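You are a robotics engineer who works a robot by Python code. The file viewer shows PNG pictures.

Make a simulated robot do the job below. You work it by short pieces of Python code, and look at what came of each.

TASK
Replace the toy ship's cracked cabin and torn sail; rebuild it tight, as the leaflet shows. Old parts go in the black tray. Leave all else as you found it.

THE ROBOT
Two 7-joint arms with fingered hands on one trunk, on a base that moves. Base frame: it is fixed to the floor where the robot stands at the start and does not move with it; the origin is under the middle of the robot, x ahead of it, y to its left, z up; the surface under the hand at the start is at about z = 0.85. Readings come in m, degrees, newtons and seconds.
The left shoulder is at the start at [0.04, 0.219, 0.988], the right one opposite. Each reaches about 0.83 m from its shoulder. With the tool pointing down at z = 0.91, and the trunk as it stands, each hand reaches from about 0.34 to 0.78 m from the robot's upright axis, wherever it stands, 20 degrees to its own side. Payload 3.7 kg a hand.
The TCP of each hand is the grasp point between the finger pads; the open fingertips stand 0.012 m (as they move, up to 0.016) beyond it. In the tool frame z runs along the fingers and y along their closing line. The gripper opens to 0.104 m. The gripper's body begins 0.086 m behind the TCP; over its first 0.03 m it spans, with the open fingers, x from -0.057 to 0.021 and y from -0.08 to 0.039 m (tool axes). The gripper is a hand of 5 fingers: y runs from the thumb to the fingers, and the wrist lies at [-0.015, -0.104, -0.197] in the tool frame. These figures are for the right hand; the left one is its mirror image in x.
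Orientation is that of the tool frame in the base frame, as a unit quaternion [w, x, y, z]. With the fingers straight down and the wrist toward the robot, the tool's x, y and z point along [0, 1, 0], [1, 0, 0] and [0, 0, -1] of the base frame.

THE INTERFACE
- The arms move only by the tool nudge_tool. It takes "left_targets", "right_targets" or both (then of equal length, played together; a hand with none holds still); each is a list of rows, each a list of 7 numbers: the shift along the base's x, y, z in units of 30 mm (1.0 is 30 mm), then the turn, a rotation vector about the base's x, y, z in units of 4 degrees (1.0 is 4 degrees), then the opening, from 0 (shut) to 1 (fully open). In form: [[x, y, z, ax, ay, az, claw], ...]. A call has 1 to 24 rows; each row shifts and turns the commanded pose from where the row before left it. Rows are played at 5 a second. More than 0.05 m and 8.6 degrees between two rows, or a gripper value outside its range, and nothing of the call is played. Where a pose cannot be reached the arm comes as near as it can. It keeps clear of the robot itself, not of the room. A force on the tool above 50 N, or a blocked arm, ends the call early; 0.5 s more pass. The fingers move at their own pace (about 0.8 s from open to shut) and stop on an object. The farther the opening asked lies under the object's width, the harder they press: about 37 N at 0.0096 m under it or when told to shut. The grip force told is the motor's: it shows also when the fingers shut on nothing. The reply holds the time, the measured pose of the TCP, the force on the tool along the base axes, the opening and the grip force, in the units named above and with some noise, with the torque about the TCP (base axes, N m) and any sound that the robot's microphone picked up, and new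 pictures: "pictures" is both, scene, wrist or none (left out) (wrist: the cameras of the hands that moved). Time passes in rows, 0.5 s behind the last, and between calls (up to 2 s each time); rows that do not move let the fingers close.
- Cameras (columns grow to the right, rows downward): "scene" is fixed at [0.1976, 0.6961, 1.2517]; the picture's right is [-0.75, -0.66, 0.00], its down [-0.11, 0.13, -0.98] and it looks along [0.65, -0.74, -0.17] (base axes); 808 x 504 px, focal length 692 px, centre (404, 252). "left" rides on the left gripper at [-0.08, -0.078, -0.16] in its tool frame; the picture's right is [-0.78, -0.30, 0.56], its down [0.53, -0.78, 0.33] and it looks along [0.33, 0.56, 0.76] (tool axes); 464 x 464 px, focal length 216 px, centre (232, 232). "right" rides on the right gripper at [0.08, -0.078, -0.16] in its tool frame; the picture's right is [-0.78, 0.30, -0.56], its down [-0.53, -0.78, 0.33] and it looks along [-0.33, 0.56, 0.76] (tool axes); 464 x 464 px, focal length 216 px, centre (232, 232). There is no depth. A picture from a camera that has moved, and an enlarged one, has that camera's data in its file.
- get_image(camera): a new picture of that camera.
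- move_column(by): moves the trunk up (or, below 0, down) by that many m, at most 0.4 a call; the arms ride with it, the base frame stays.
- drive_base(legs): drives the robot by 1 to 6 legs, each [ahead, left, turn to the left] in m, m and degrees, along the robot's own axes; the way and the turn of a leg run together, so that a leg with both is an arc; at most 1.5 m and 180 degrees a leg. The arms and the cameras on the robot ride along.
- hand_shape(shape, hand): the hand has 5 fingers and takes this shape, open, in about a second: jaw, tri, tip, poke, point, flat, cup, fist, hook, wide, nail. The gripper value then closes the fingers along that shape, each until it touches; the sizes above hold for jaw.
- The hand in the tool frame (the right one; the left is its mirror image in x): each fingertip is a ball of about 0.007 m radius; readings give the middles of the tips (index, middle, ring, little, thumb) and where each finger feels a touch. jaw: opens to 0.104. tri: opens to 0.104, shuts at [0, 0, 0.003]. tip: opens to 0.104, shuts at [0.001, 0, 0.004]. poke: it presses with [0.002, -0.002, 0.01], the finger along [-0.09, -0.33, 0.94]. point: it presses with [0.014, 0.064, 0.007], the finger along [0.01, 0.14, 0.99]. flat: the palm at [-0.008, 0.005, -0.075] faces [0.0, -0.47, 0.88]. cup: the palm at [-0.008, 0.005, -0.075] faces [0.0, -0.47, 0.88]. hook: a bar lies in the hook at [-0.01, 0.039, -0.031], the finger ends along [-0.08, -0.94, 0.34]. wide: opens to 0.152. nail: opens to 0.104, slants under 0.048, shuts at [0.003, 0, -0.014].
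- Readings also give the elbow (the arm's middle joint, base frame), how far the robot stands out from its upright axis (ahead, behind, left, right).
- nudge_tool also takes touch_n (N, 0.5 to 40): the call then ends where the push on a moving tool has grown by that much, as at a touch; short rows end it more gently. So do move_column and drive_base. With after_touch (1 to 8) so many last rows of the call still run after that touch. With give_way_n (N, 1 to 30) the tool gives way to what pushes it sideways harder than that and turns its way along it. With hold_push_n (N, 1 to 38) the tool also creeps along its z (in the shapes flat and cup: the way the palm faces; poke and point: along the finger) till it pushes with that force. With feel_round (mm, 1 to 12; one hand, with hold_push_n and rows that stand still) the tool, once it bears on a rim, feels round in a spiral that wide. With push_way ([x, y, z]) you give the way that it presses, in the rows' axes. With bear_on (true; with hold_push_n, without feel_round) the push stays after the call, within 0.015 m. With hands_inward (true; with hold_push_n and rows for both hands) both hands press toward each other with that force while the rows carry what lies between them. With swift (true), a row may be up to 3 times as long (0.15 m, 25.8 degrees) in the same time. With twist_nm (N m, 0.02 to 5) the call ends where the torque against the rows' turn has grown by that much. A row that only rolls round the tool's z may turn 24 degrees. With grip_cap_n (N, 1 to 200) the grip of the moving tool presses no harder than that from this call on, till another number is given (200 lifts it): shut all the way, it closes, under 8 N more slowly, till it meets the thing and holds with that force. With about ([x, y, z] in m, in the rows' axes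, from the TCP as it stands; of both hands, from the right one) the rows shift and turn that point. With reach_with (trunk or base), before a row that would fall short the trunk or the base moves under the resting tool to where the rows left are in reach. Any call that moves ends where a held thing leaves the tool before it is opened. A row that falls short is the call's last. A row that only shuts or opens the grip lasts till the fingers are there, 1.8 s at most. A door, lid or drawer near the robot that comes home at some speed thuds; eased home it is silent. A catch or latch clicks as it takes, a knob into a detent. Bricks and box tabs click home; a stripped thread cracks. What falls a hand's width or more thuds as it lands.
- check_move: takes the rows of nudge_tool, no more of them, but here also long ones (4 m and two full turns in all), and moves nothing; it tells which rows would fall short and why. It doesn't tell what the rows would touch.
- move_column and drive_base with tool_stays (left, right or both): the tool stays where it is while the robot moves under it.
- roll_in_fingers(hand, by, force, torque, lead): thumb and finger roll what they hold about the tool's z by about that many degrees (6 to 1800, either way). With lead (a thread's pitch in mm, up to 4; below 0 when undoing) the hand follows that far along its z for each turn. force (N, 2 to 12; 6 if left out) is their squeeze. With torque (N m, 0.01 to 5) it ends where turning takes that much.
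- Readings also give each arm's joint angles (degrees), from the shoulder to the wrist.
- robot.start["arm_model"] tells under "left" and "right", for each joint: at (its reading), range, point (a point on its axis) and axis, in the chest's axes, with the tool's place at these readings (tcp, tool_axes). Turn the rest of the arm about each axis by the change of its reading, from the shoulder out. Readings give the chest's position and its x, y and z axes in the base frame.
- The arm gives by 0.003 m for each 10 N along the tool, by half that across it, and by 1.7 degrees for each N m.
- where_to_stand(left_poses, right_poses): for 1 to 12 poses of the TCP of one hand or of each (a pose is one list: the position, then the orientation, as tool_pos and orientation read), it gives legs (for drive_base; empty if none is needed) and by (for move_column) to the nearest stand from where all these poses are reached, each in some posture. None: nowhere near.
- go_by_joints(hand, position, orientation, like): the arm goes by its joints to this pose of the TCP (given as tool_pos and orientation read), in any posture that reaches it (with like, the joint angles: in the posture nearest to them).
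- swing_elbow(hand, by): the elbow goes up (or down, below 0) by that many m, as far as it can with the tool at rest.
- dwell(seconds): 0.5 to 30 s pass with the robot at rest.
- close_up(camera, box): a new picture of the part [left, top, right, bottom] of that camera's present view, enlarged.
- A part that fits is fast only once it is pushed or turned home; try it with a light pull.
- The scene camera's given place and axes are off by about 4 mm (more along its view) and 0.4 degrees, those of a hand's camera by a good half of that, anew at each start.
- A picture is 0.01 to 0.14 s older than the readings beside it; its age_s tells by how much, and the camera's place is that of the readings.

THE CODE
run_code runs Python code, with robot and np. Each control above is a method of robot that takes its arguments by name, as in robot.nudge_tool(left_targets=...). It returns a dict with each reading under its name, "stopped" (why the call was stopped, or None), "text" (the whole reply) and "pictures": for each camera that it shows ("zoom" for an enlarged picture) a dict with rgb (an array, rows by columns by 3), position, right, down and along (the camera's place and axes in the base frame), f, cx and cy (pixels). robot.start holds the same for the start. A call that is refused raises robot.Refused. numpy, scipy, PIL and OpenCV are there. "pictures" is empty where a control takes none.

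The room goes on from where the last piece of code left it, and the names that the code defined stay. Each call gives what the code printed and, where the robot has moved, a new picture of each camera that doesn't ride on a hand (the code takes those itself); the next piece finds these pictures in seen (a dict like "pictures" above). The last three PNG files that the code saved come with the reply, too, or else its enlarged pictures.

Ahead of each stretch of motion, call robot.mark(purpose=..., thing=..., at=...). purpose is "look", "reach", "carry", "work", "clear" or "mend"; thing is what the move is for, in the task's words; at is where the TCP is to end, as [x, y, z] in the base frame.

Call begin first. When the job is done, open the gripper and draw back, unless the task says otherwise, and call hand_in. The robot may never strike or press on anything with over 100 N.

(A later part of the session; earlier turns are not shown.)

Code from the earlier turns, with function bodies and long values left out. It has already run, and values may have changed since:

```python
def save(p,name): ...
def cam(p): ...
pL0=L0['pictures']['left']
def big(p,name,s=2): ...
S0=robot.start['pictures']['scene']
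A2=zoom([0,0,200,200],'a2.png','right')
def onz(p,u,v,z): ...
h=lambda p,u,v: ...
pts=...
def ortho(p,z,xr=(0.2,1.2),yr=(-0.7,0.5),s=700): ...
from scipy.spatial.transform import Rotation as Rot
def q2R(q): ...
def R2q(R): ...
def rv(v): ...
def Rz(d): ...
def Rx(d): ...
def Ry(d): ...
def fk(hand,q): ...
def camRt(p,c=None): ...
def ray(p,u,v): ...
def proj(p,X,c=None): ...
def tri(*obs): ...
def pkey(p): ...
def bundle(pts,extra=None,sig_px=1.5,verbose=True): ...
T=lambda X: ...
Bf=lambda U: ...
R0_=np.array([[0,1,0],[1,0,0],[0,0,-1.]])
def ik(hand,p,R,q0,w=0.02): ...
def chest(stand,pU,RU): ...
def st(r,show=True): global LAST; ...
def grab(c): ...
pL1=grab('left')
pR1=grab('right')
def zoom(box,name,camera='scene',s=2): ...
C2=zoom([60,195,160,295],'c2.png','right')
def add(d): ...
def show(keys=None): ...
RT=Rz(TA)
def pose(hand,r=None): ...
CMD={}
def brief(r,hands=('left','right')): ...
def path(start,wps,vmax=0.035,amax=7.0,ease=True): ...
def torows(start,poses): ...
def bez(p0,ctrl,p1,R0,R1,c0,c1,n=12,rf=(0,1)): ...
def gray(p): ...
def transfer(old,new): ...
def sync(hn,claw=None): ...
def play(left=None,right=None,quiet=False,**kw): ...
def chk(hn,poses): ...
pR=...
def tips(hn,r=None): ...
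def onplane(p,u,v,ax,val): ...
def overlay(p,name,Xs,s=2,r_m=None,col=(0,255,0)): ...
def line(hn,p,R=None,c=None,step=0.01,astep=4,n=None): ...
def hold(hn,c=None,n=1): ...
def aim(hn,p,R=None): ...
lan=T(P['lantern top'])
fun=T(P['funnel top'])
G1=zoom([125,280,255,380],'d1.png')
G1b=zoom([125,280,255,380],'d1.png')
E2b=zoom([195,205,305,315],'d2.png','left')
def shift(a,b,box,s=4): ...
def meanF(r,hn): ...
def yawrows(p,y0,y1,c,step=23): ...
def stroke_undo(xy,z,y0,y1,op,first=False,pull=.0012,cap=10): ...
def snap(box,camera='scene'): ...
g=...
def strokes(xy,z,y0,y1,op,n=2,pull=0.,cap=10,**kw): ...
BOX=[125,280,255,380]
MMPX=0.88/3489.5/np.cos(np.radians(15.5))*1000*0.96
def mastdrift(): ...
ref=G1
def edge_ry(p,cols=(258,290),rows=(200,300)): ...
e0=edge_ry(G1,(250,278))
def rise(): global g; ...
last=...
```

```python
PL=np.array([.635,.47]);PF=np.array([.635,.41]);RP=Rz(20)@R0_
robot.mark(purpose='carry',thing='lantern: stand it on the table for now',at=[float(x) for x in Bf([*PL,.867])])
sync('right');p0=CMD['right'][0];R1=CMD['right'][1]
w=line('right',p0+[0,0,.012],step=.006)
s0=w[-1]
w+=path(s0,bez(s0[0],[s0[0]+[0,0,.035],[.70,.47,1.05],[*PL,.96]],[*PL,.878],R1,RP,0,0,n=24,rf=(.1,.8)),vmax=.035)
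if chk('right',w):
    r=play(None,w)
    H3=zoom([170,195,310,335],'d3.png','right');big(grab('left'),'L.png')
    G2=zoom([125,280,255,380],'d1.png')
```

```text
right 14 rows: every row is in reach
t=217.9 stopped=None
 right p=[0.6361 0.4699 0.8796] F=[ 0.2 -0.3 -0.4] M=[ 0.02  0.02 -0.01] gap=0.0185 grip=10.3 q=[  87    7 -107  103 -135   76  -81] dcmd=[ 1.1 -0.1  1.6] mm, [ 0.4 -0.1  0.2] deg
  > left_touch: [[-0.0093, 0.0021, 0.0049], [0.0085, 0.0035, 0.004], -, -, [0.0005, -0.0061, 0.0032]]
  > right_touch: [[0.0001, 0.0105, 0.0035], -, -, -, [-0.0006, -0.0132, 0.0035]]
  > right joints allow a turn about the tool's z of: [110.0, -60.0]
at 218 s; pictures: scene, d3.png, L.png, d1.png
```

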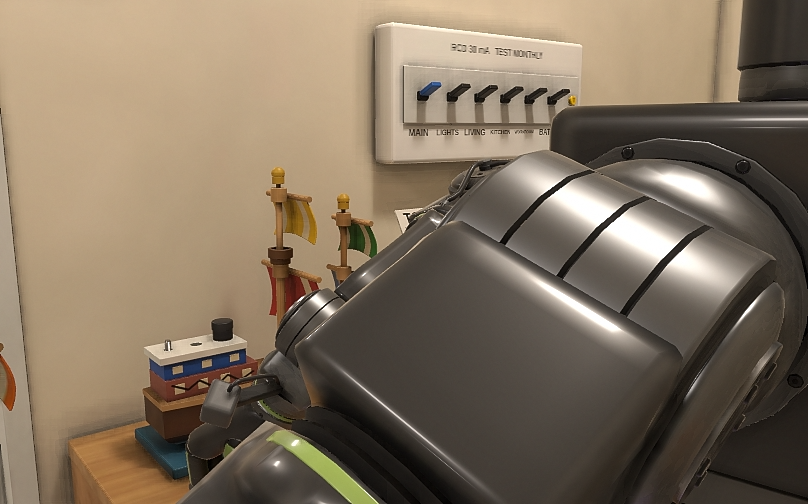

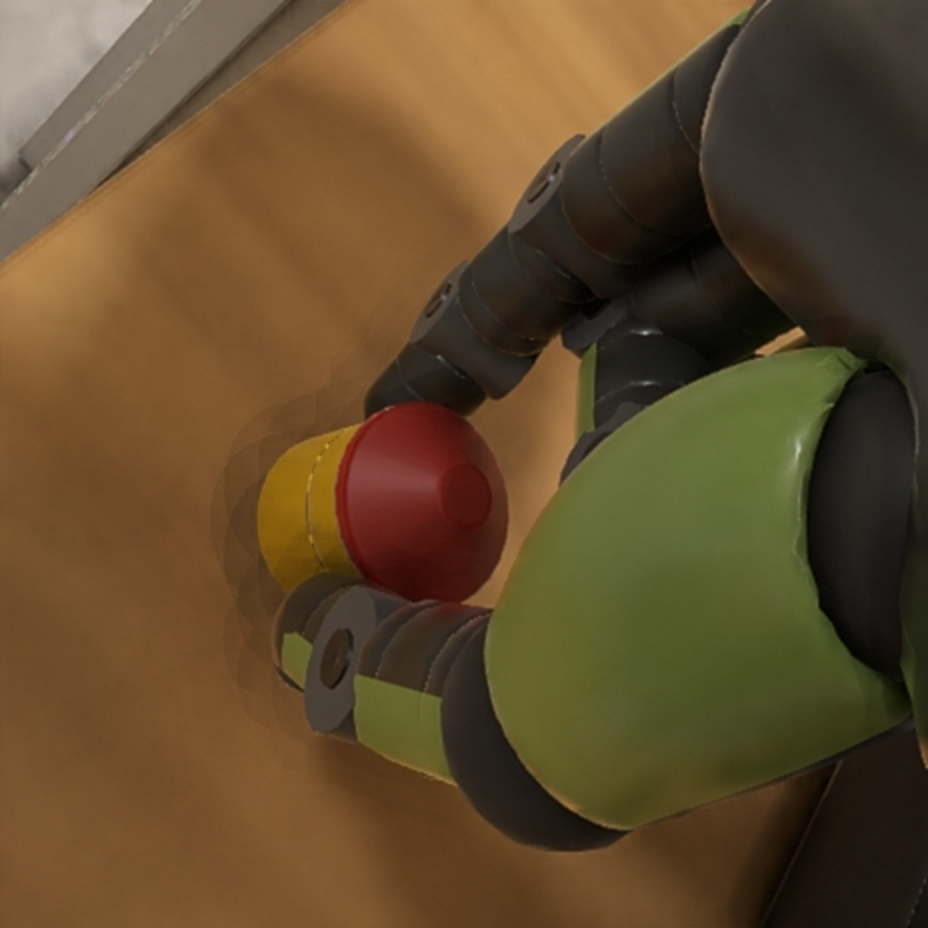

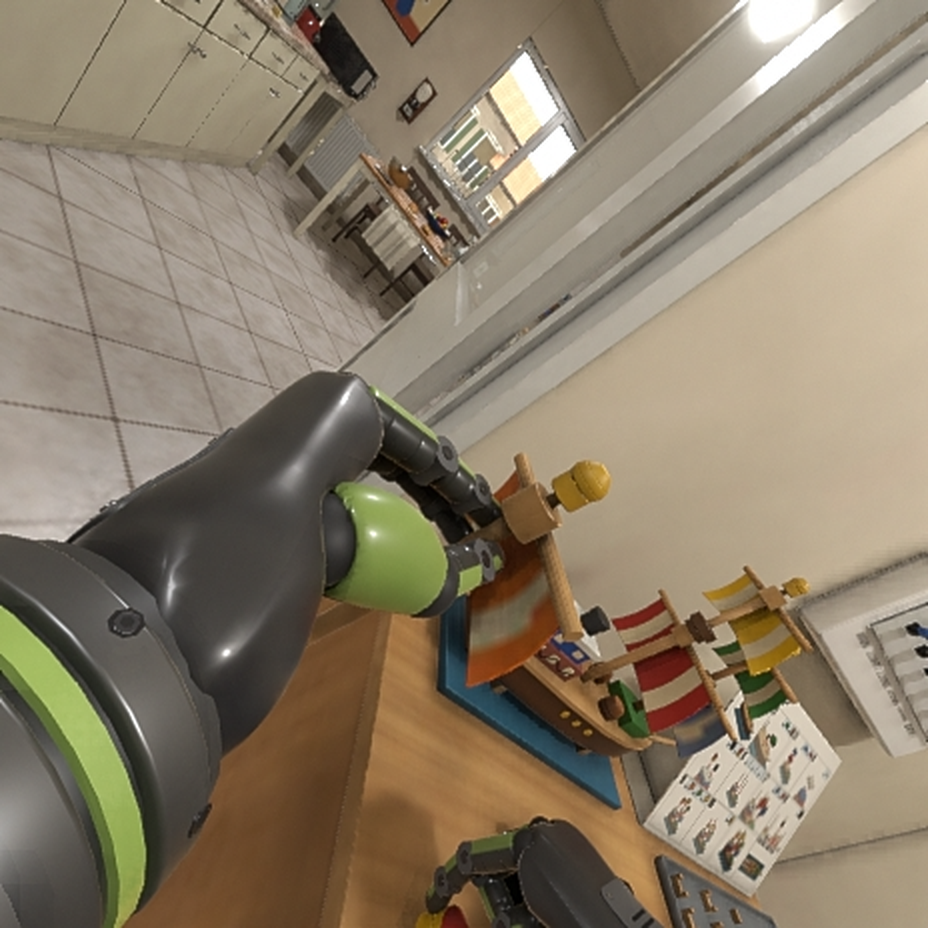

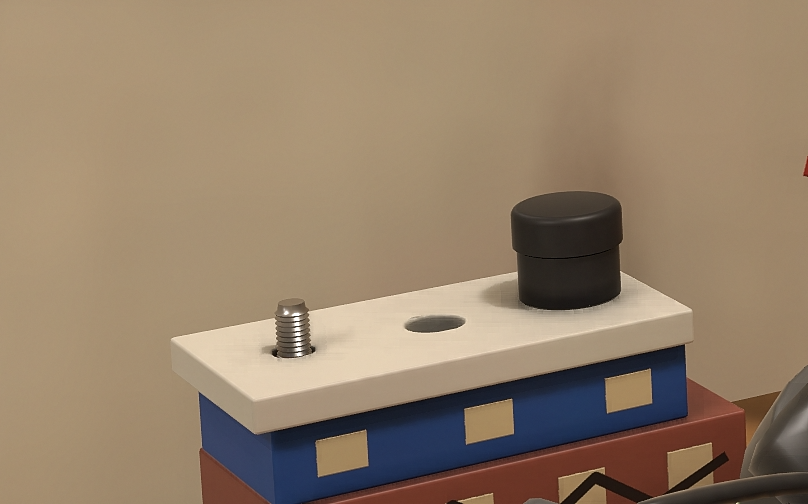

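```python
sync('right')
r=play(None,line('right',[*PL,.860],step=.003),touch_n=2)
H3=zoom([170,195,310,335],'d3.png','right');H2=zoom([170,384,290,464],'d2.png','left')
```

```text
t=219.7 stopped=stopped in row 6 (right hand): the force on the tool changed by as much as was asked; the commanded pose now lies on the row's line, as far along as the tool got
 right p=[0.6344 0.4688 0.8661] F=[0.9 0.5 1.1] M=[-0.02 -0.    0.01] gap=0.0186 grip=10.2 q=[  86    7 -108  102 -137   75  -80] dcmd=[-0.6 -1.2  6.1] mm, [-0.1  0.1  0. ] deg
  > left_touch: [[-0.0087, 0.0018, 0.0052], [0.0085, 0.0036, 0.0041], -, -, [0.0, -0.0053, 0.0024]]
  > right_touch: [[-0.0003, 0.0114, 0.0039], -, -, -, [-0.0002, -0.0132, 0.002]]
  > right joints allow a turn about the tool's z of: [110.0, -60.0]
  > stopped in row 6 (right hand): the force on the tool changed by as much as was asked; the commanded pose now lies on the row's line, as far along as the tool got
at 220 s; pictures: scene, d3.png, d2.png
```

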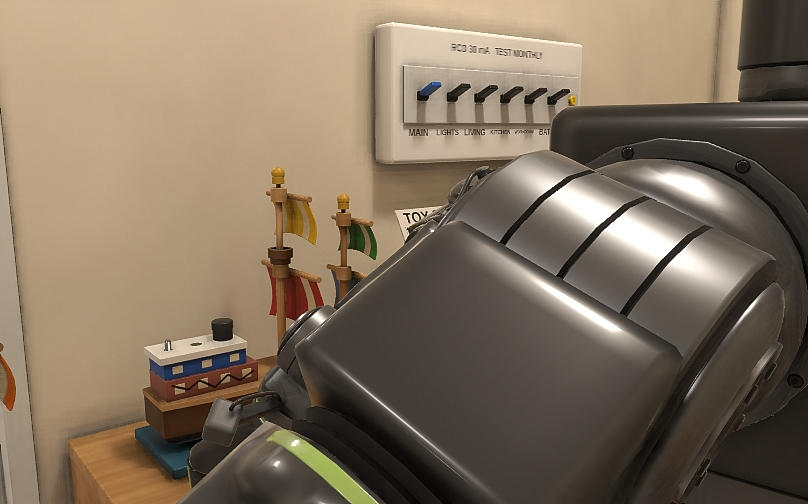

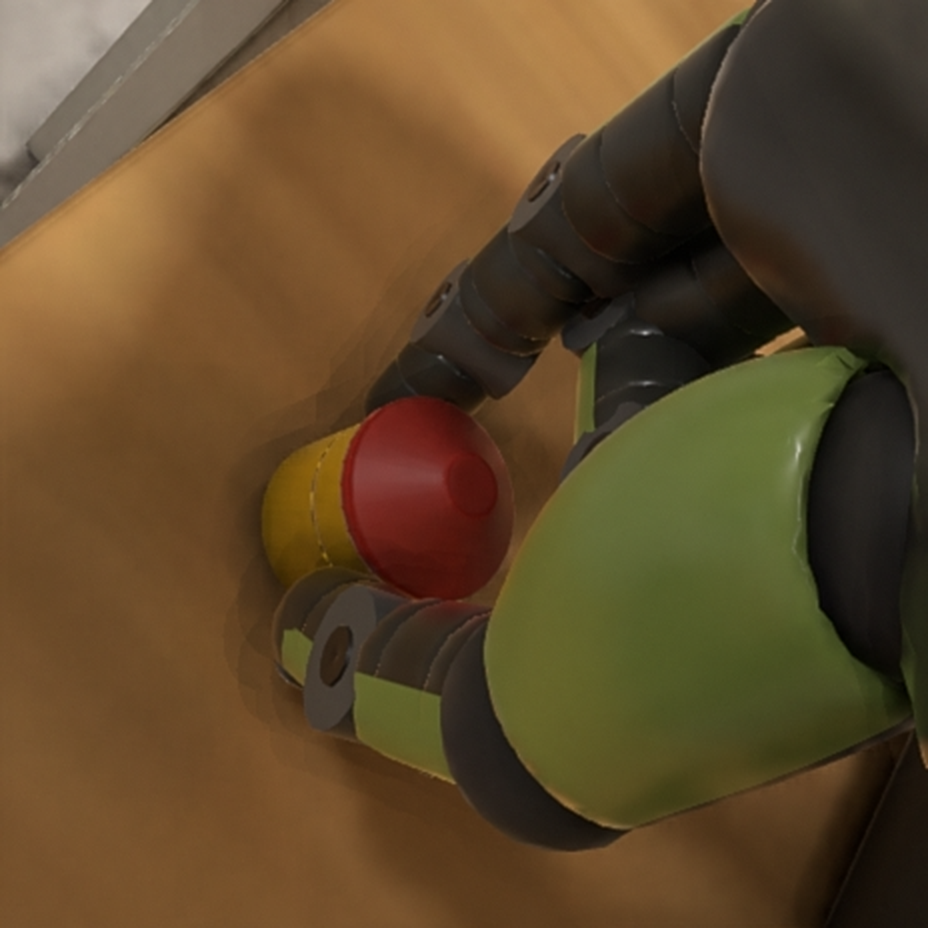

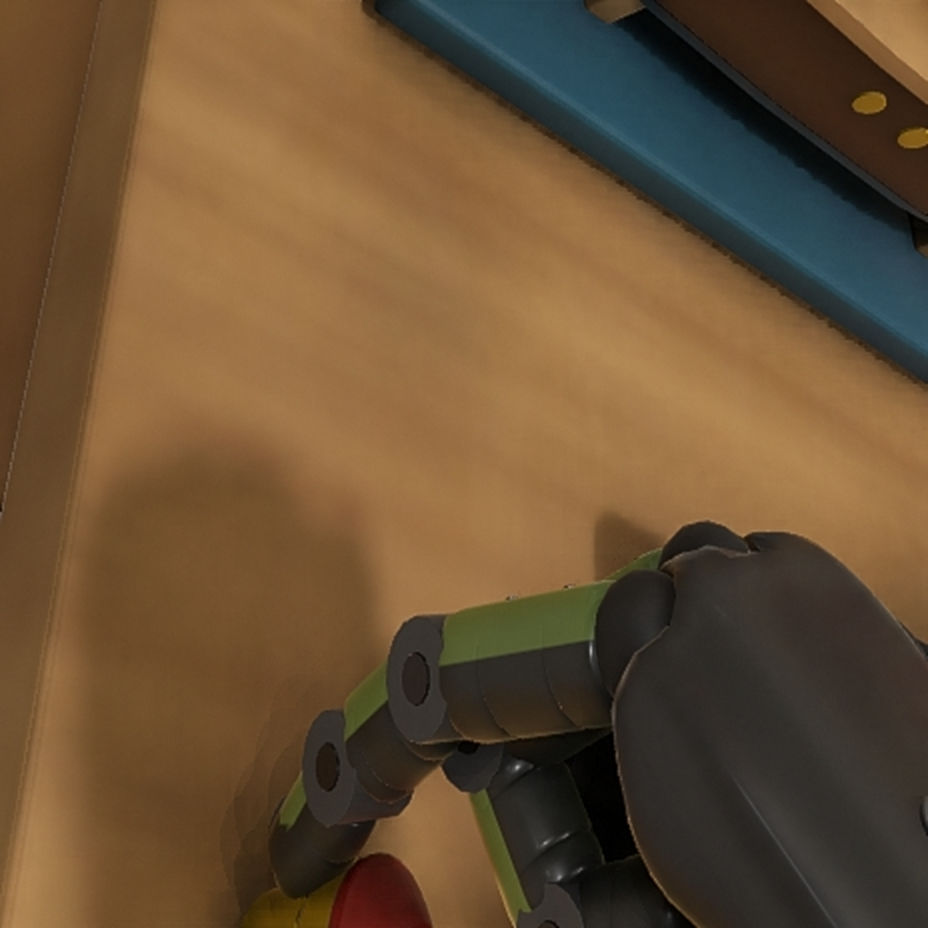

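```python
LAN_PARK=pose('right');print(LAN_PARK[0])
robot.mark(purpose='reach',thing='funnel on the cabin roof',at=[float(x) for x in Bf([fun[0],fun[1],1.005])])
p0=CMD['right'][0];R1=CMD['right'][1]
w=[(p0,R1,.40)]+[(p0+[0,0,.012],R1,.40)]
s0=w[-1]
w+=path(s0,bez(s0[0],[s0[0]+[0,0,.12],[.74,.45,1.07],[.875,.41,1.08]],[fun[0],fun[1]+.002,1.04],R1,Rz(-15)@R0_,.40,.40,n=24,rf=(.15,.8)),vmax=.035)
if chk('right',w):
    r=play(None,w)
    H3=zoom([170,165,400,395],'d3.png','right');H2=zoom([280,220,420,360],'d2.png','left');G2=zoom([150,160,370,360],'d1.png')
```

```text
[0.6344 0.4688 0.8661]
right 15 rows: every row is in reach
t=224.0 stopped=None
 right p=[0.8765 0.3636 1.0416] F=[0.3 0.2 0.7] M=[ 0.01  0.   -0.02] gap=0.0410 grip=0.0 q=[ 100   10  -97   60 -115   82 -102] dcmd=[ 0.8 -0.9  1.6] mm, [-0.2  0.2 -0.1] deg
  > left_touch: [[-0.0094, 0.0023, 0.0042], [0.0085, 0.003, 0.004], -, -, [-0.0002, -0.0068, 0.0032]]
  > right joints allow a turn about the tool's z of: [30.0, -60.0]
at 224 s; pictures: scene, d3.png, d2.png, d1.png
```

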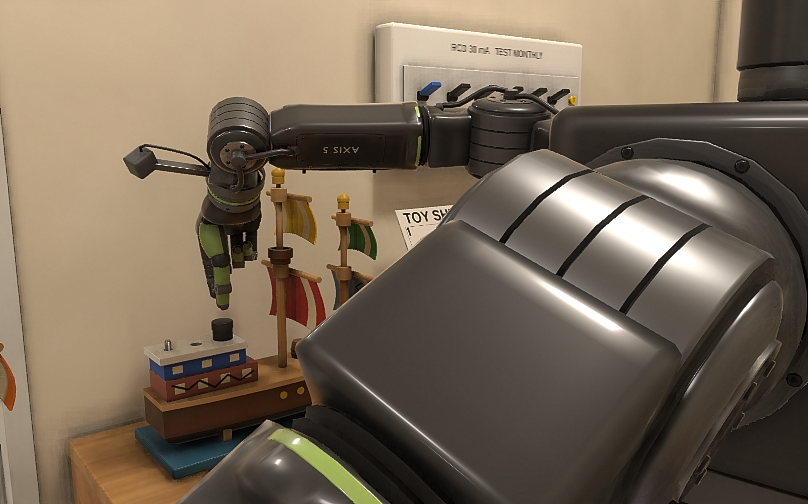

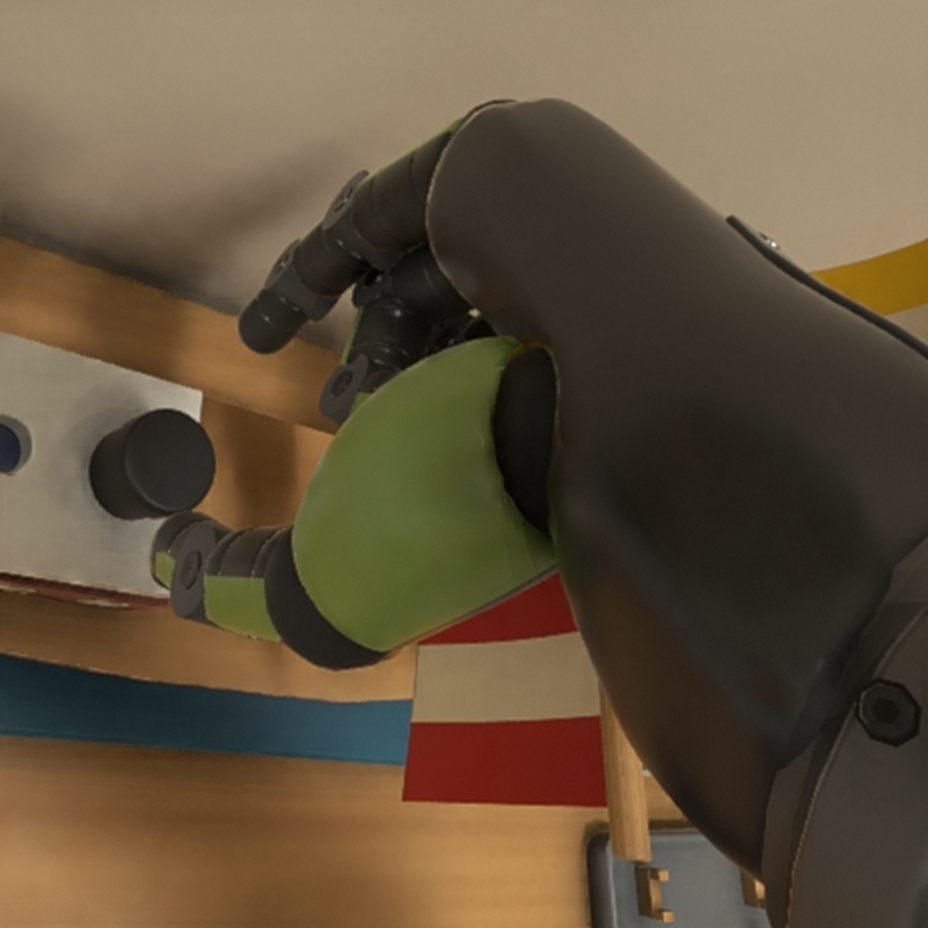

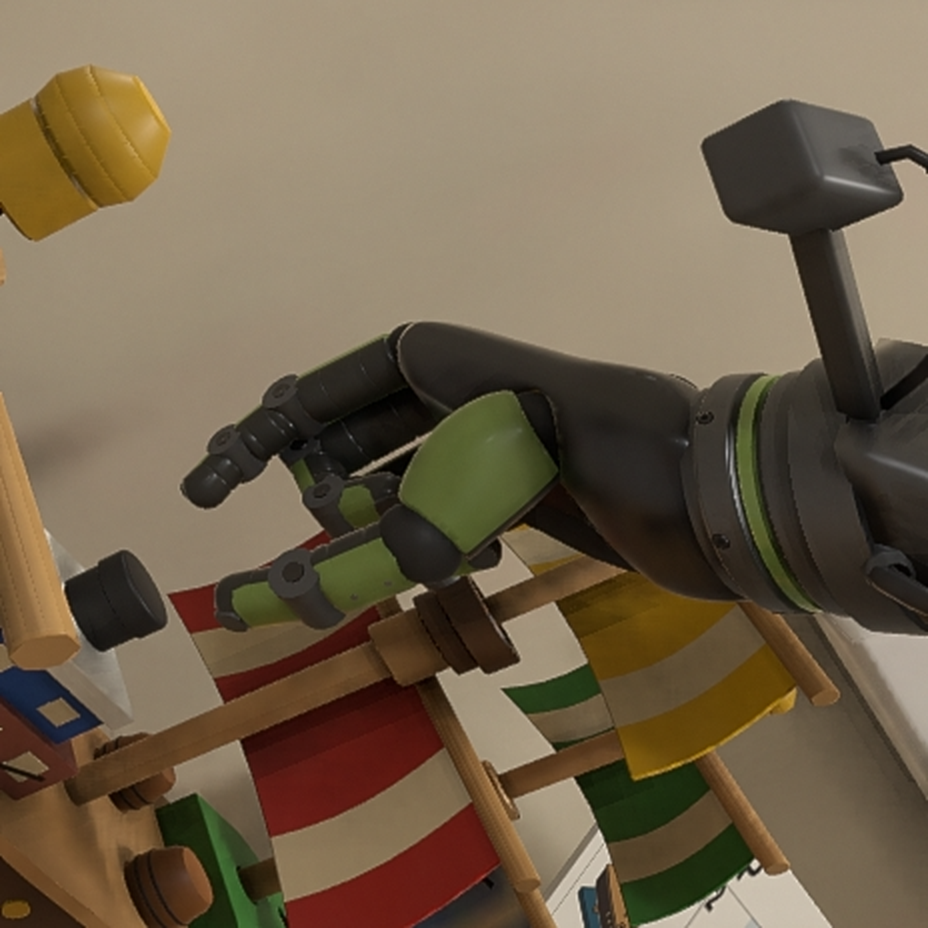

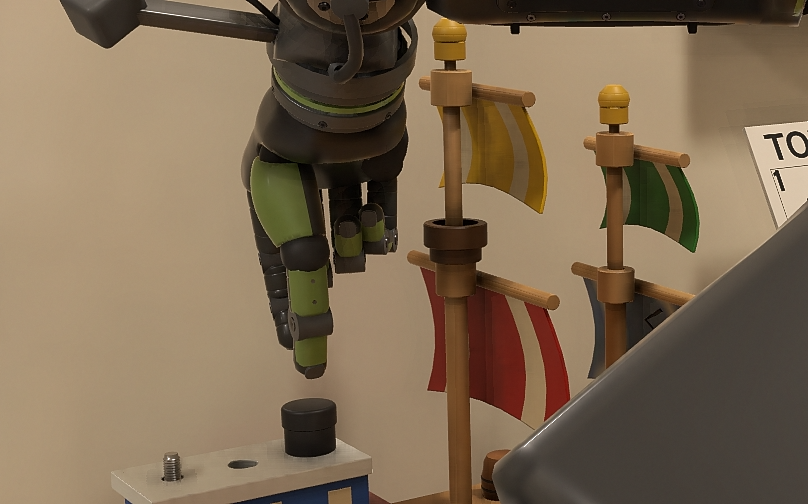

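```python
add({'funnel top':[h(H3,169,459)]});P,SD=bundle(pts,verbose=False);show(['funnel top','lantern top']);fun=T(P['funnel top'])
FUNREF=snap(BOX)
sync('right')
pf=np.array([fun[0]+.0002,fun[1],1.005])
w=line('right',pf,Rz(-25)@R0_,.35,step=.012,astep=5)
w+=[w[-1],(pf,Rz(-25)@R0_,0.)]
r=play(None,w,grip_cap_n=18)
robot.mark(purpose='work',thing='funnel: unscrew it',at=[float(x) for x in Bf(pf+[0,0,.004])])
G2=zoom([150,160,370,360],'d1.png')
for y in(-21,-17,-13,-9,-5,0,6,12):
    r=play(None,[(pf,Rz(y)@R0_,0.)],quiet=True);print(y,r['stopped'],r['right_ft_torque'],(RT.T@r['right_wrist_force']).round(1),r['right_finger_gap'],r['right_touch'] if 'right_touch' in r else None)
    if r['stopped']:break
G2=zoom([150,160,370,360],'d2.png');G3=zoom(BOX,'d3.png')
```

```text
funnel top             [0.8759 0.3626 1.0089] [1.6 1.  1. ] [0.3, 1.6, 0.6, 1.0, 0.6, 0.4, 0.2]
lantern top            [0.877  0.4325 1.0178] [1.6 0.9 1. ] [0.2, 0.4, 0.6, 0.2, 0.5, 0.3, 0.1]
t=227.0 stopped=None
 right p=[0.8776 0.3636 1.0068] F=[1.1 1.2 1.5] M=[ 0.01 -0.01  0.01] gap=0.0208 grip=17.8 q=[  97    6 -100   56 -117   84  -92] dcmd=[1.4 1.1 1.8] mm, [-0.4 -0.3 -0.1] deg
  > left_mean force: [0.1, -0.21, -0.33]
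  > left_touch: [[-0.0088, 0.0018, 0.005], [0.0097, 0.0031, 0.0041], -, -, [0.0001, -0.0056, 0.0033]]
  > right_mean force: [0.26, 0.18, 0.05]
  > right_touch: [[0.0005, 0.0119, 0.0034], -, -, -, [0.0004, -0.014, 0.0032]]
  > right joints allow a turn about the tool's z of: [30.0, -70.0]
-21 None [0.0, 0.01, -0.04] [0.5 1.5 1. ] 0.0209 [[0.0005, 0.0114, 0.004], None, None, None, [0.0007, -0.014, 0.0024]]
-17 None [0.01, 0.02, -0.05] [1.3 0.7 1.9] 0.0209 [[0.0005, 0.0121, 0.0035], None, None, None, [0.0007, -0.0144, 0.0028]]
-13 None [0.02, -0.01, -0.02] [2.2 1.2 1.3] 0.0209 [[-0.0002, 0.0123, 0.0041], None, None, None, [0.0007, -0.015, 0.0031]]
-9 None [-0.02, -0.04, -0.03] [0.3 3.1 0.7] 0.0209 [[0.0001, 0.0117, 0.0039], None, None, None, [0.0008, -0.0143, 0.0032]]
-5 None [0.03, -0.03, 0.0] [1.8 3.4 3.1] 0.0209 [[0.0005, 0.0126, 0.0042], None, None, None, [0.0008, -0.0137, 0.003]]
0 None [-0.01, -0.01, -0.03] [0.2 2.7 2.8] 0.0209 [[0.0004, 0.0124, 0.0044], None, None, None, [0.0016, -0.0144, 0.0033]]
6 None [0.01, 0.04, -0.02] [-2.2  4.2  2.8] 0.0207 [[-0.0006, 0.0116, 0.0035], None, None, None, [-0.0005, -0.0142, 0.0026]]
12 None [0.02, 0.0, -0.01] [-0.9  1.7  2.5] 0.0207 [[-0.0012, 0.0124, 0.0039], None, None, None, [-0.0008, -0.0133, 0.0034]]
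at 232 s; pictures: scene, d1.png, d2.png, d3.png
```

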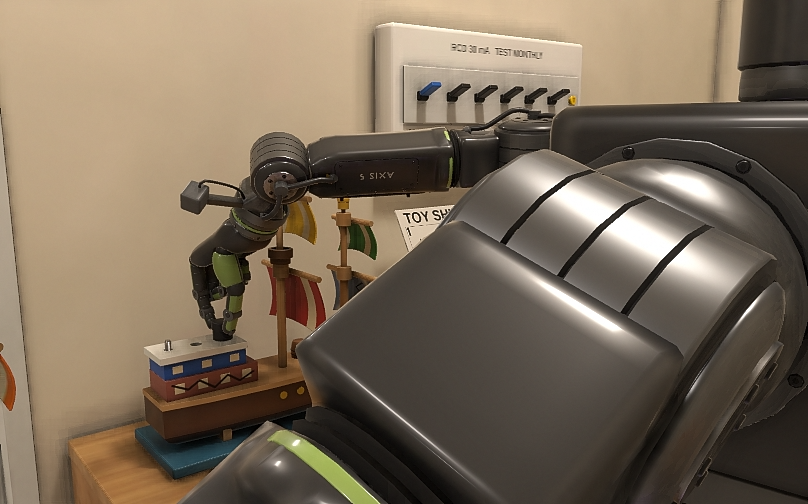

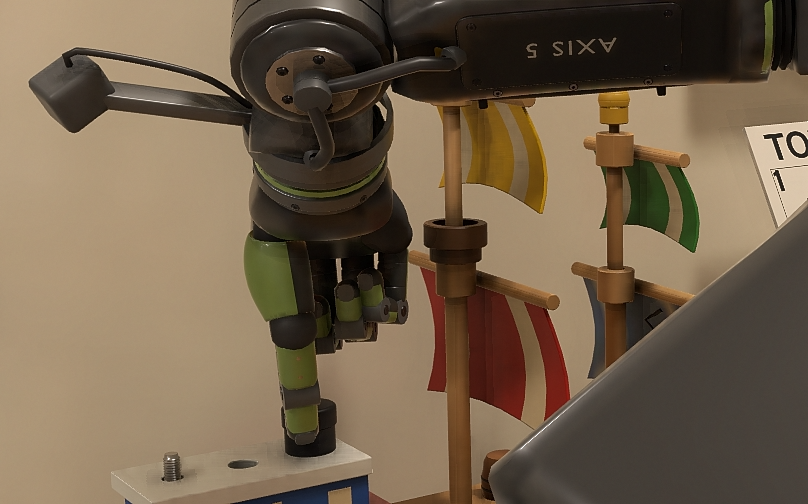

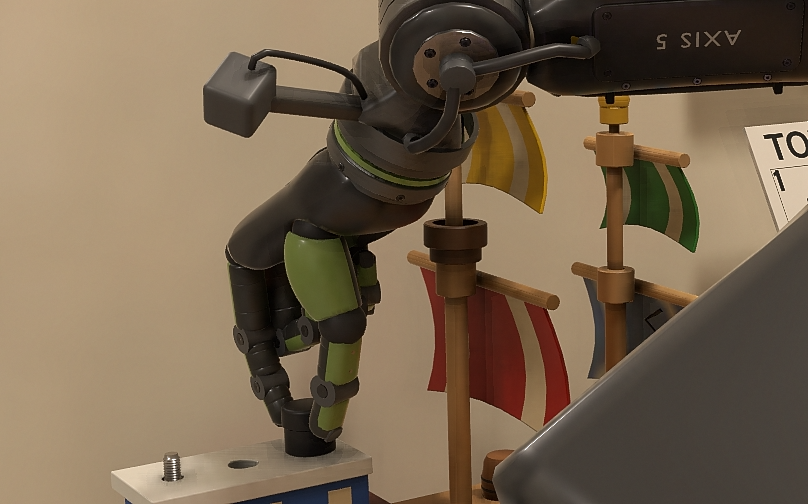

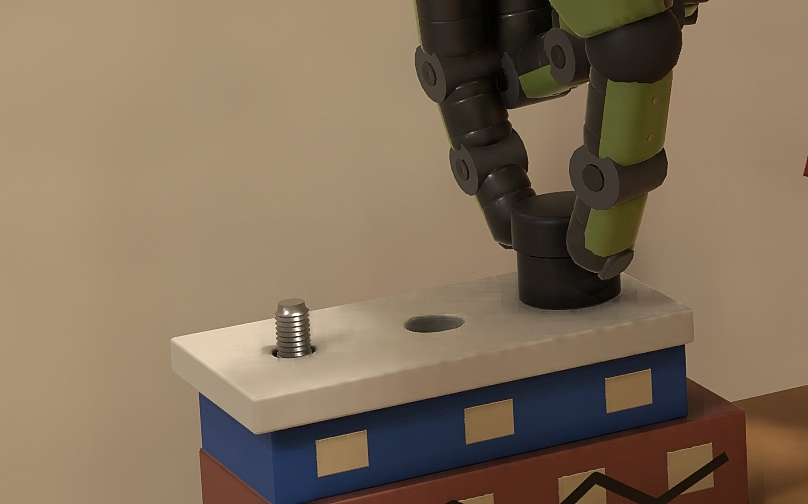

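```python
def edge_top(p,cols=(552,566),rows=(150,215)):
    a=gray(p).astype(float)[rows[0]:rows[1],cols[0]:cols[1]].mean(1)
    k=len(a)-1
    dark=a[-6:].mean()
    while a[k]<dark+40:k-=1
    hi=a[k-5:k-2].mean();lo=a[k+3:k+6].mean();mid=(hi+lo)/2;k-=3
    while a[k+1]>mid:k+=1
    return rows[0]+k+(a[k]-mid)/(a[k]-a[k+1])
f0=edge_top(FUNREF)
def frise():
    global g
    g=snap(BOX);return (f0-edge_top(g,rows=(130,205)))*MMPX*1.03
last=frise();print(f0,last)
fxy=[fun[0],fun[1]+.0003]
for i in range(14):
    r=strokes(fxy,1.0040+last/1000,-28,14,.345,pull=.0015 if last>3.2 else 0)
    hh=frise();print(i,'t=%.0f'%r['clock'],r['stopped'],'rise %.2f'%hh,'gap',r['right_finger_gap'],pose('right')[0],(RT.T@r['right_wrist_force']).round(1),r['right_ft_torque'],'mast',mastdrift(),[l for l in r['text'].split('\n') if 'sound' in l or 'hear' in l])
    d=hh-last;last=hh
    if r['stopped'] or d>0.8 or d<0.1: break
big(g,'d1.png',1);G3b=zoom([170,195,310,335],'d3.png','right')
```

```text
191.7349537037037 0.08208928681871
0 t=239 None rise 0.32 gap 0.0211 [0.8751 0.3642 1.0053] [ 0.6 -1.   0.9] [-0.01, 0.0, -0.04] mast [-0.2 -4.3] []
1 t=247 None rise 0.58 gap 0.0191 [0.8755 0.3644 1.0058] [-1.   0.2  0.7] [-0.03, 0.06, -0.01] mast [-4.8  5.2] []
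2 t=254 None rise 0.83 gap 0.0195 [0.8753 0.3641 1.0055] [-0.3  1.1 -0.7] [0.0, 0.05, -0.02] mast [-1.5 -3.9] []
3 t=261 None rise 1.08 gap 0.0214 [0.8751 0.3655 1.0042] [-3.3  1.5 -0.1] [-0.02, -0.01, -0.06] mast [-1.5 -1.1] []
4 t=268 None rise 1.33 gap 0.0234 [0.8754 0.3655 1.0039] [-1.5  1.4 -0.4] [0.02, 0.05, -0.05] mast [-1.8 -9.1] []
5 t=276 None rise 1.58 gap 0.0221 [0.875  0.3652 1.005 ] [-2.   0.  -0.4] [-0.01, 0.08, -0.04] mast [-1.1  2.4] []
6 t=283 None rise 1.83 gap 0.023 [0.8769 0.364  1.006 ] [-2.1 -0.4  0.9] [0.02, 0.02, -0.02] mast [-1.   2.6] []
7 t=290 None rise 2.09 gap 0.0212 [0.8766 0.364  1.0064] [ 0.3  0.6 -0.4] [-0.02, -0.03, -0.03] mast [-1.1  1.1] []
8 t=297 None rise 2.33 gap 0.0189 [0.8762 0.3649 1.0059] [-2.3  1.4  1.1] [-0.02, 0.01, -0.05] mast [-1.  -1.1] []
9 t=304 None rise 2.58 gap 0.024 [0.8751 0.3646 1.0042] [-3.3  0.5 -0.5] [0.01, 0.02, -0.01] mast [-1.  -0.9] []
10 t=312 None rise 2.84 gap 0.0211 [0.876  0.3654 1.0065] [-3.3  0.2 -0.1] [0.0, 0.04, -0.04] mast [-1.8  1. ] []
11 t=319 None rise 3.07 gap 0.0224 [0.8749 0.3645 1.0059] [-2.6  0.9  0.3] [-0.03, 0.04, -0.01] mast [-6.7 -6.6] []
12 t=326 None rise 3.34 gap 0.0234 [0.8749 0.3637 1.0069] [-2.7  0.7  0.4] [-0.02, 0.02, -0.02] mast [-6.8 -7.2] []
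13 t=333 None rise 3.59 gap 0.0203 [0.8753 0.3644 1.0073] [-1.3 -0.1 -1. ] [-0.02, -0.01, 0.0] mast [-5.2 -8.5] []
at 333 s; pictures: scene, d1.png, d3.png
```

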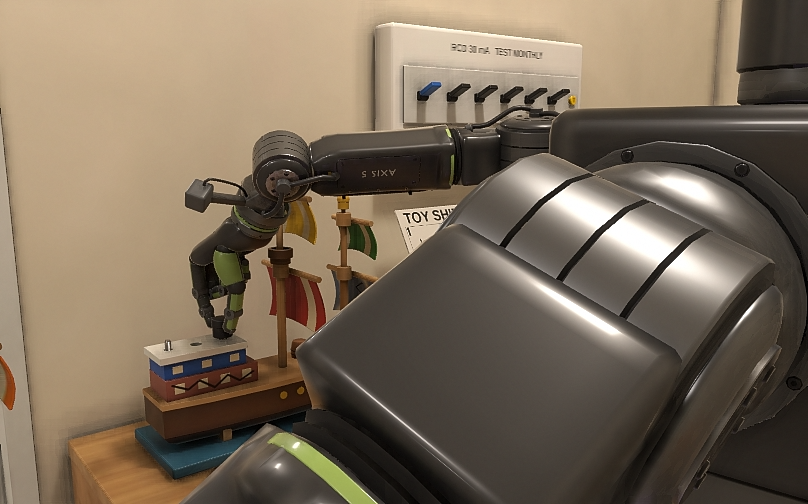

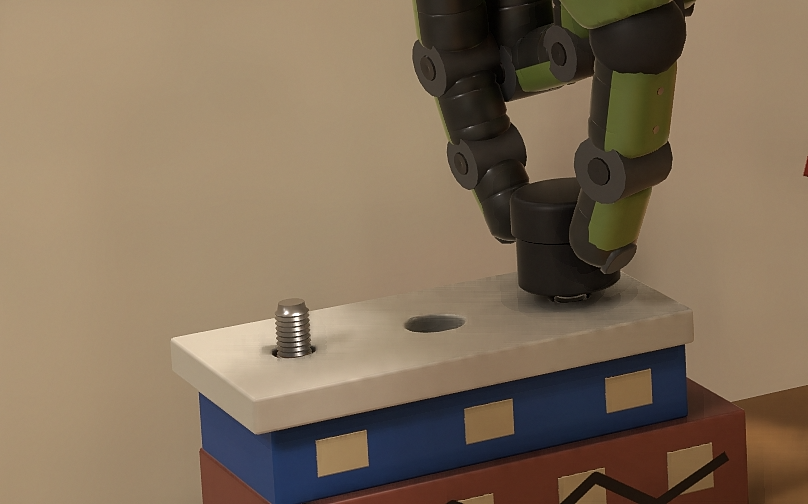

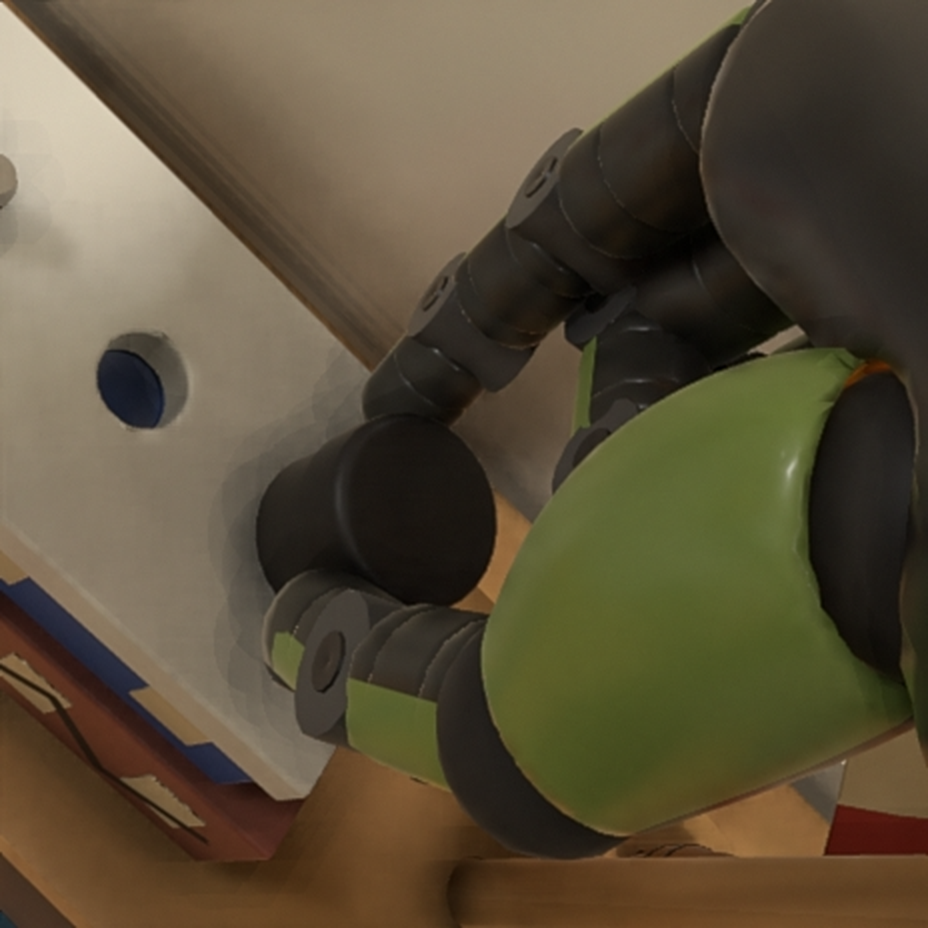

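```python
for i in range(5):
    r=strokes(fxy,1.0040+last/1000,-28,14,.345,n=1,pull=.002)
    hh=frise();print(i,'t=%.0f'%r['clock'],r['stopped'],'rise %.2f'%hh,'gap',r['right_finger_gap'],pose('right')[0],(RT.T@r['right_wrist_force']).round(1),r['right_ft_torque'],'mast',mastdrift())
    d=hh-last;last=hh
    if r['stopped'] or d>0.6 or d<0.03: break
big(g,'d1.png',1);G3b=zoom([170,195,310,335],'d3.png','right');print(r['chest position']);E2c=zoom([195,205,305,315],'d2.png','left')
```

```text
0 t=337 None rise 3.69 gap 0.0185 [0.8763 0.3649 1.0072] [-1.1  0.2 -1.1] [-0.04, -0.01, -0.01] mast [-5.  -9.9]
1 t=341 None rise 6.00 gap 0.0194 [0.8765 0.3647 1.0096] [-0.2  0.3  0.4] [-0.03, 0.01, -0.02] mast [-4.  -8.4]
[0.2658, 0.2641, 1.1831]
at 341 s; pictures: scene, d1.png, d3.png, d2.png
```

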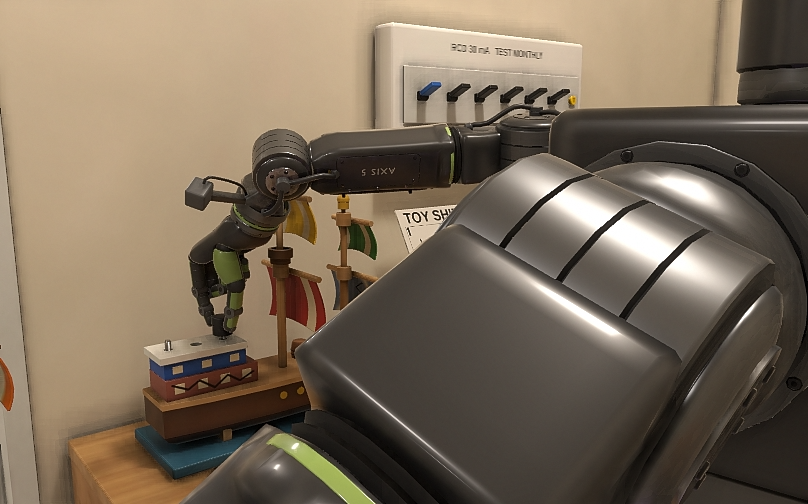

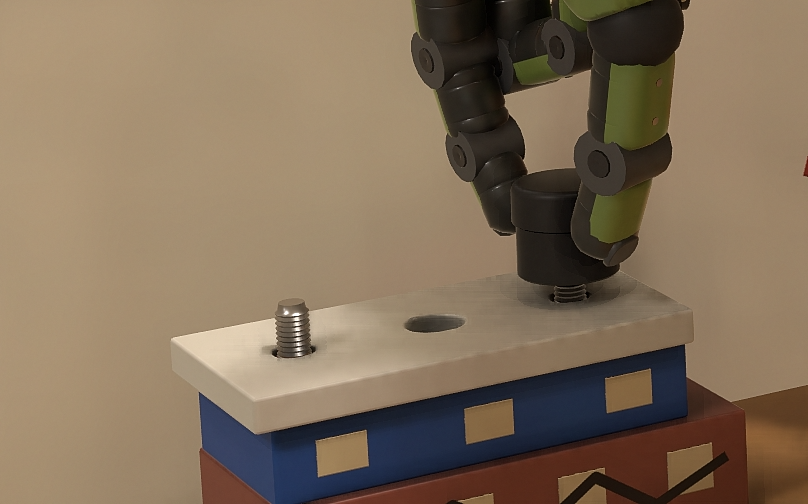

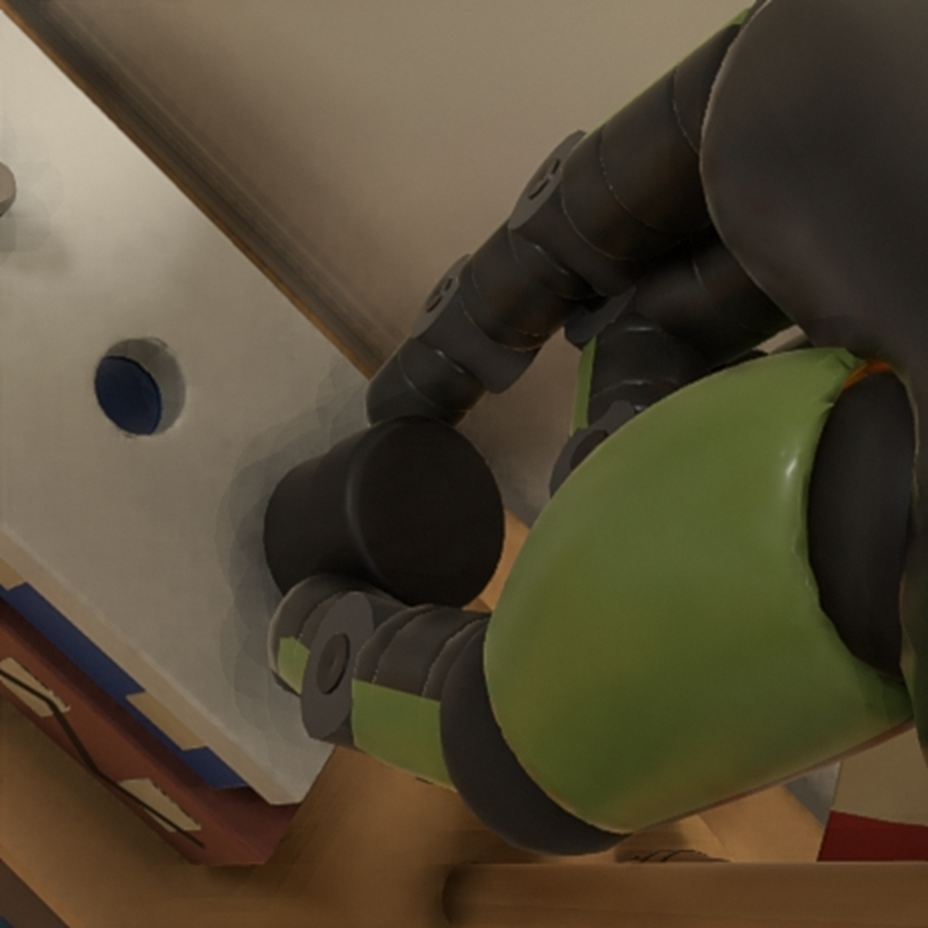

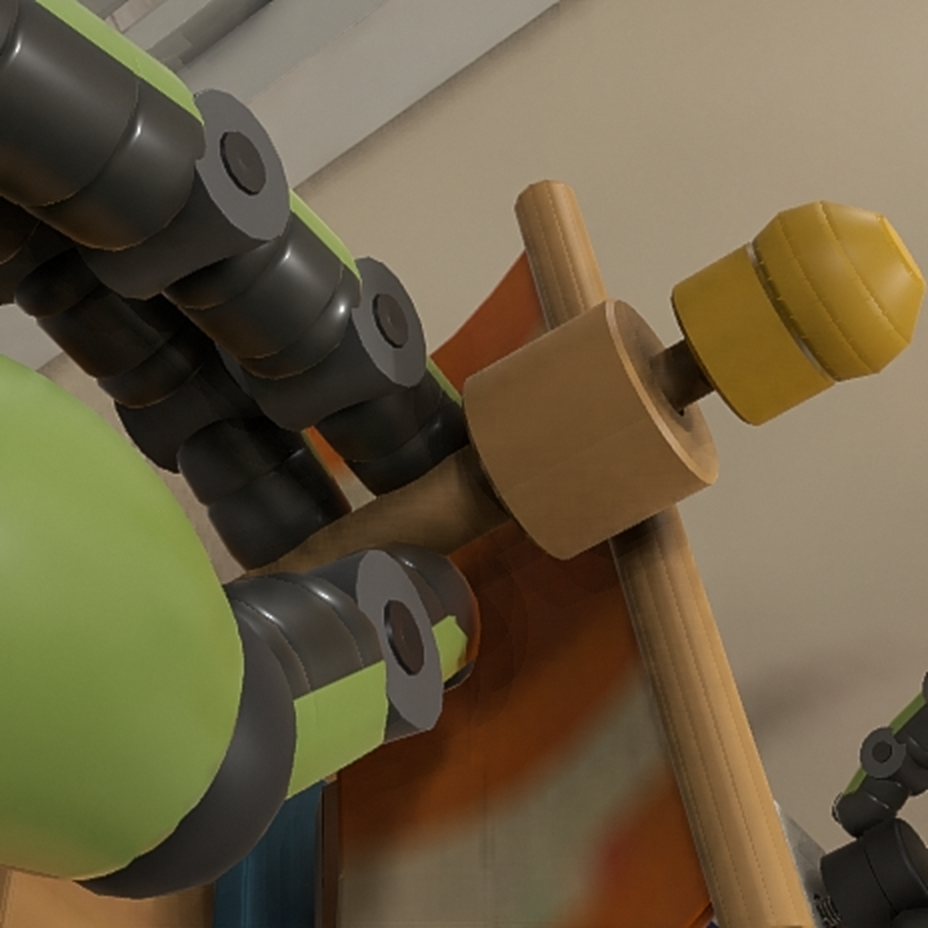

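```python
robot.mark(purpose='carry',thing='funnel: stand it on the table for now',at=[float(x) for x in Bf([*PF,.871])])
sync('right');p0=CMD['right'][0];R1=CMD['right'][1]
w=line('right',p0+[0,0,.012],step=.006)
s0=w[-1]
w+=path(s0,bez(s0[0],[s0[0]+[0,.01,.03],[.70,.42,1.04],[*PF,.96]],[*PF,.880],R1,RP,0,0,n=24,rf=(.3,.8)),vmax=.035)
if chk('right',w):
    r=play(None,w)
    if not r['stopped']:
        G2=zoom([125,280,255,380],'d1.png')
        sync('right');r=play(None,line('right',[*PF,.865],step=.003),touch_n=2)
        FUN_PARK=pose('right')
        H3=zoom([100,165,310,375],'d3.png','right')
```

```text
right 14 rows: every row is in reach
t=344.3 stopped=None
 right p=[0.634  0.41   0.8799] F=[ 0.1  0.  -0.4] M=[-0.01  0.01  0.01] gap=0.0196 grip=4.7 q=[  88   17 -108  113 -138   77  -80] dcmd=[-1.   0.  -0.1] mm, [-0.1 -0.1 -0.3] deg
  > left_touch: [[-0.0081, 0.002, 0.0037], [0.009, 0.0029, 0.0038], -, -, [0.0002, -0.0055, 0.0035]]
  > right_touch: [[-0.0013, 0.0136, 0.0051], -, -, -, [-0.0014, -0.0143, 0.0037]]
  > right joints allow a turn about the tool's z of: [290.0, -60.0]
t=346.0 stopped=stopped in row 5 (right hand): the force on the tool changed by as much as was asked; the commanded pose now lies on the row's line, as far along as the tool got
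 right p=[0.6363 0.4089 0.8678] F=[-0.5  0.7 -0.1] M=[-0.   -0.03  0.03] gap=0.0196 grip=5.6 q=[  86   17 -109  112 -140   76  -80] dcmd=[ 1.3 -1.1  2.8] mm, [-0.1 -0.1  0. ] deg
  > left_touch: [[-0.0074, 0.0027, 0.0044], [0.0093, 0.0027, 0.003], -, -, [-0.0006, -0.0064, 0.0028]]
  > right_touch: [[-0.001, 0.0121, 0.0053], -, -, -, [-0.0015, -0.0141, 0.0031]]
  > right joints allow a turn about the tool's z of: [290.0, -60.0]
  > stopped in row 5 (right hand): the force on the tool changed by as much as was asked; the commanded pose now lies on the row's line, as far along as the tool got
at 346 s; pictures: scene, d1.png, d3.png
```

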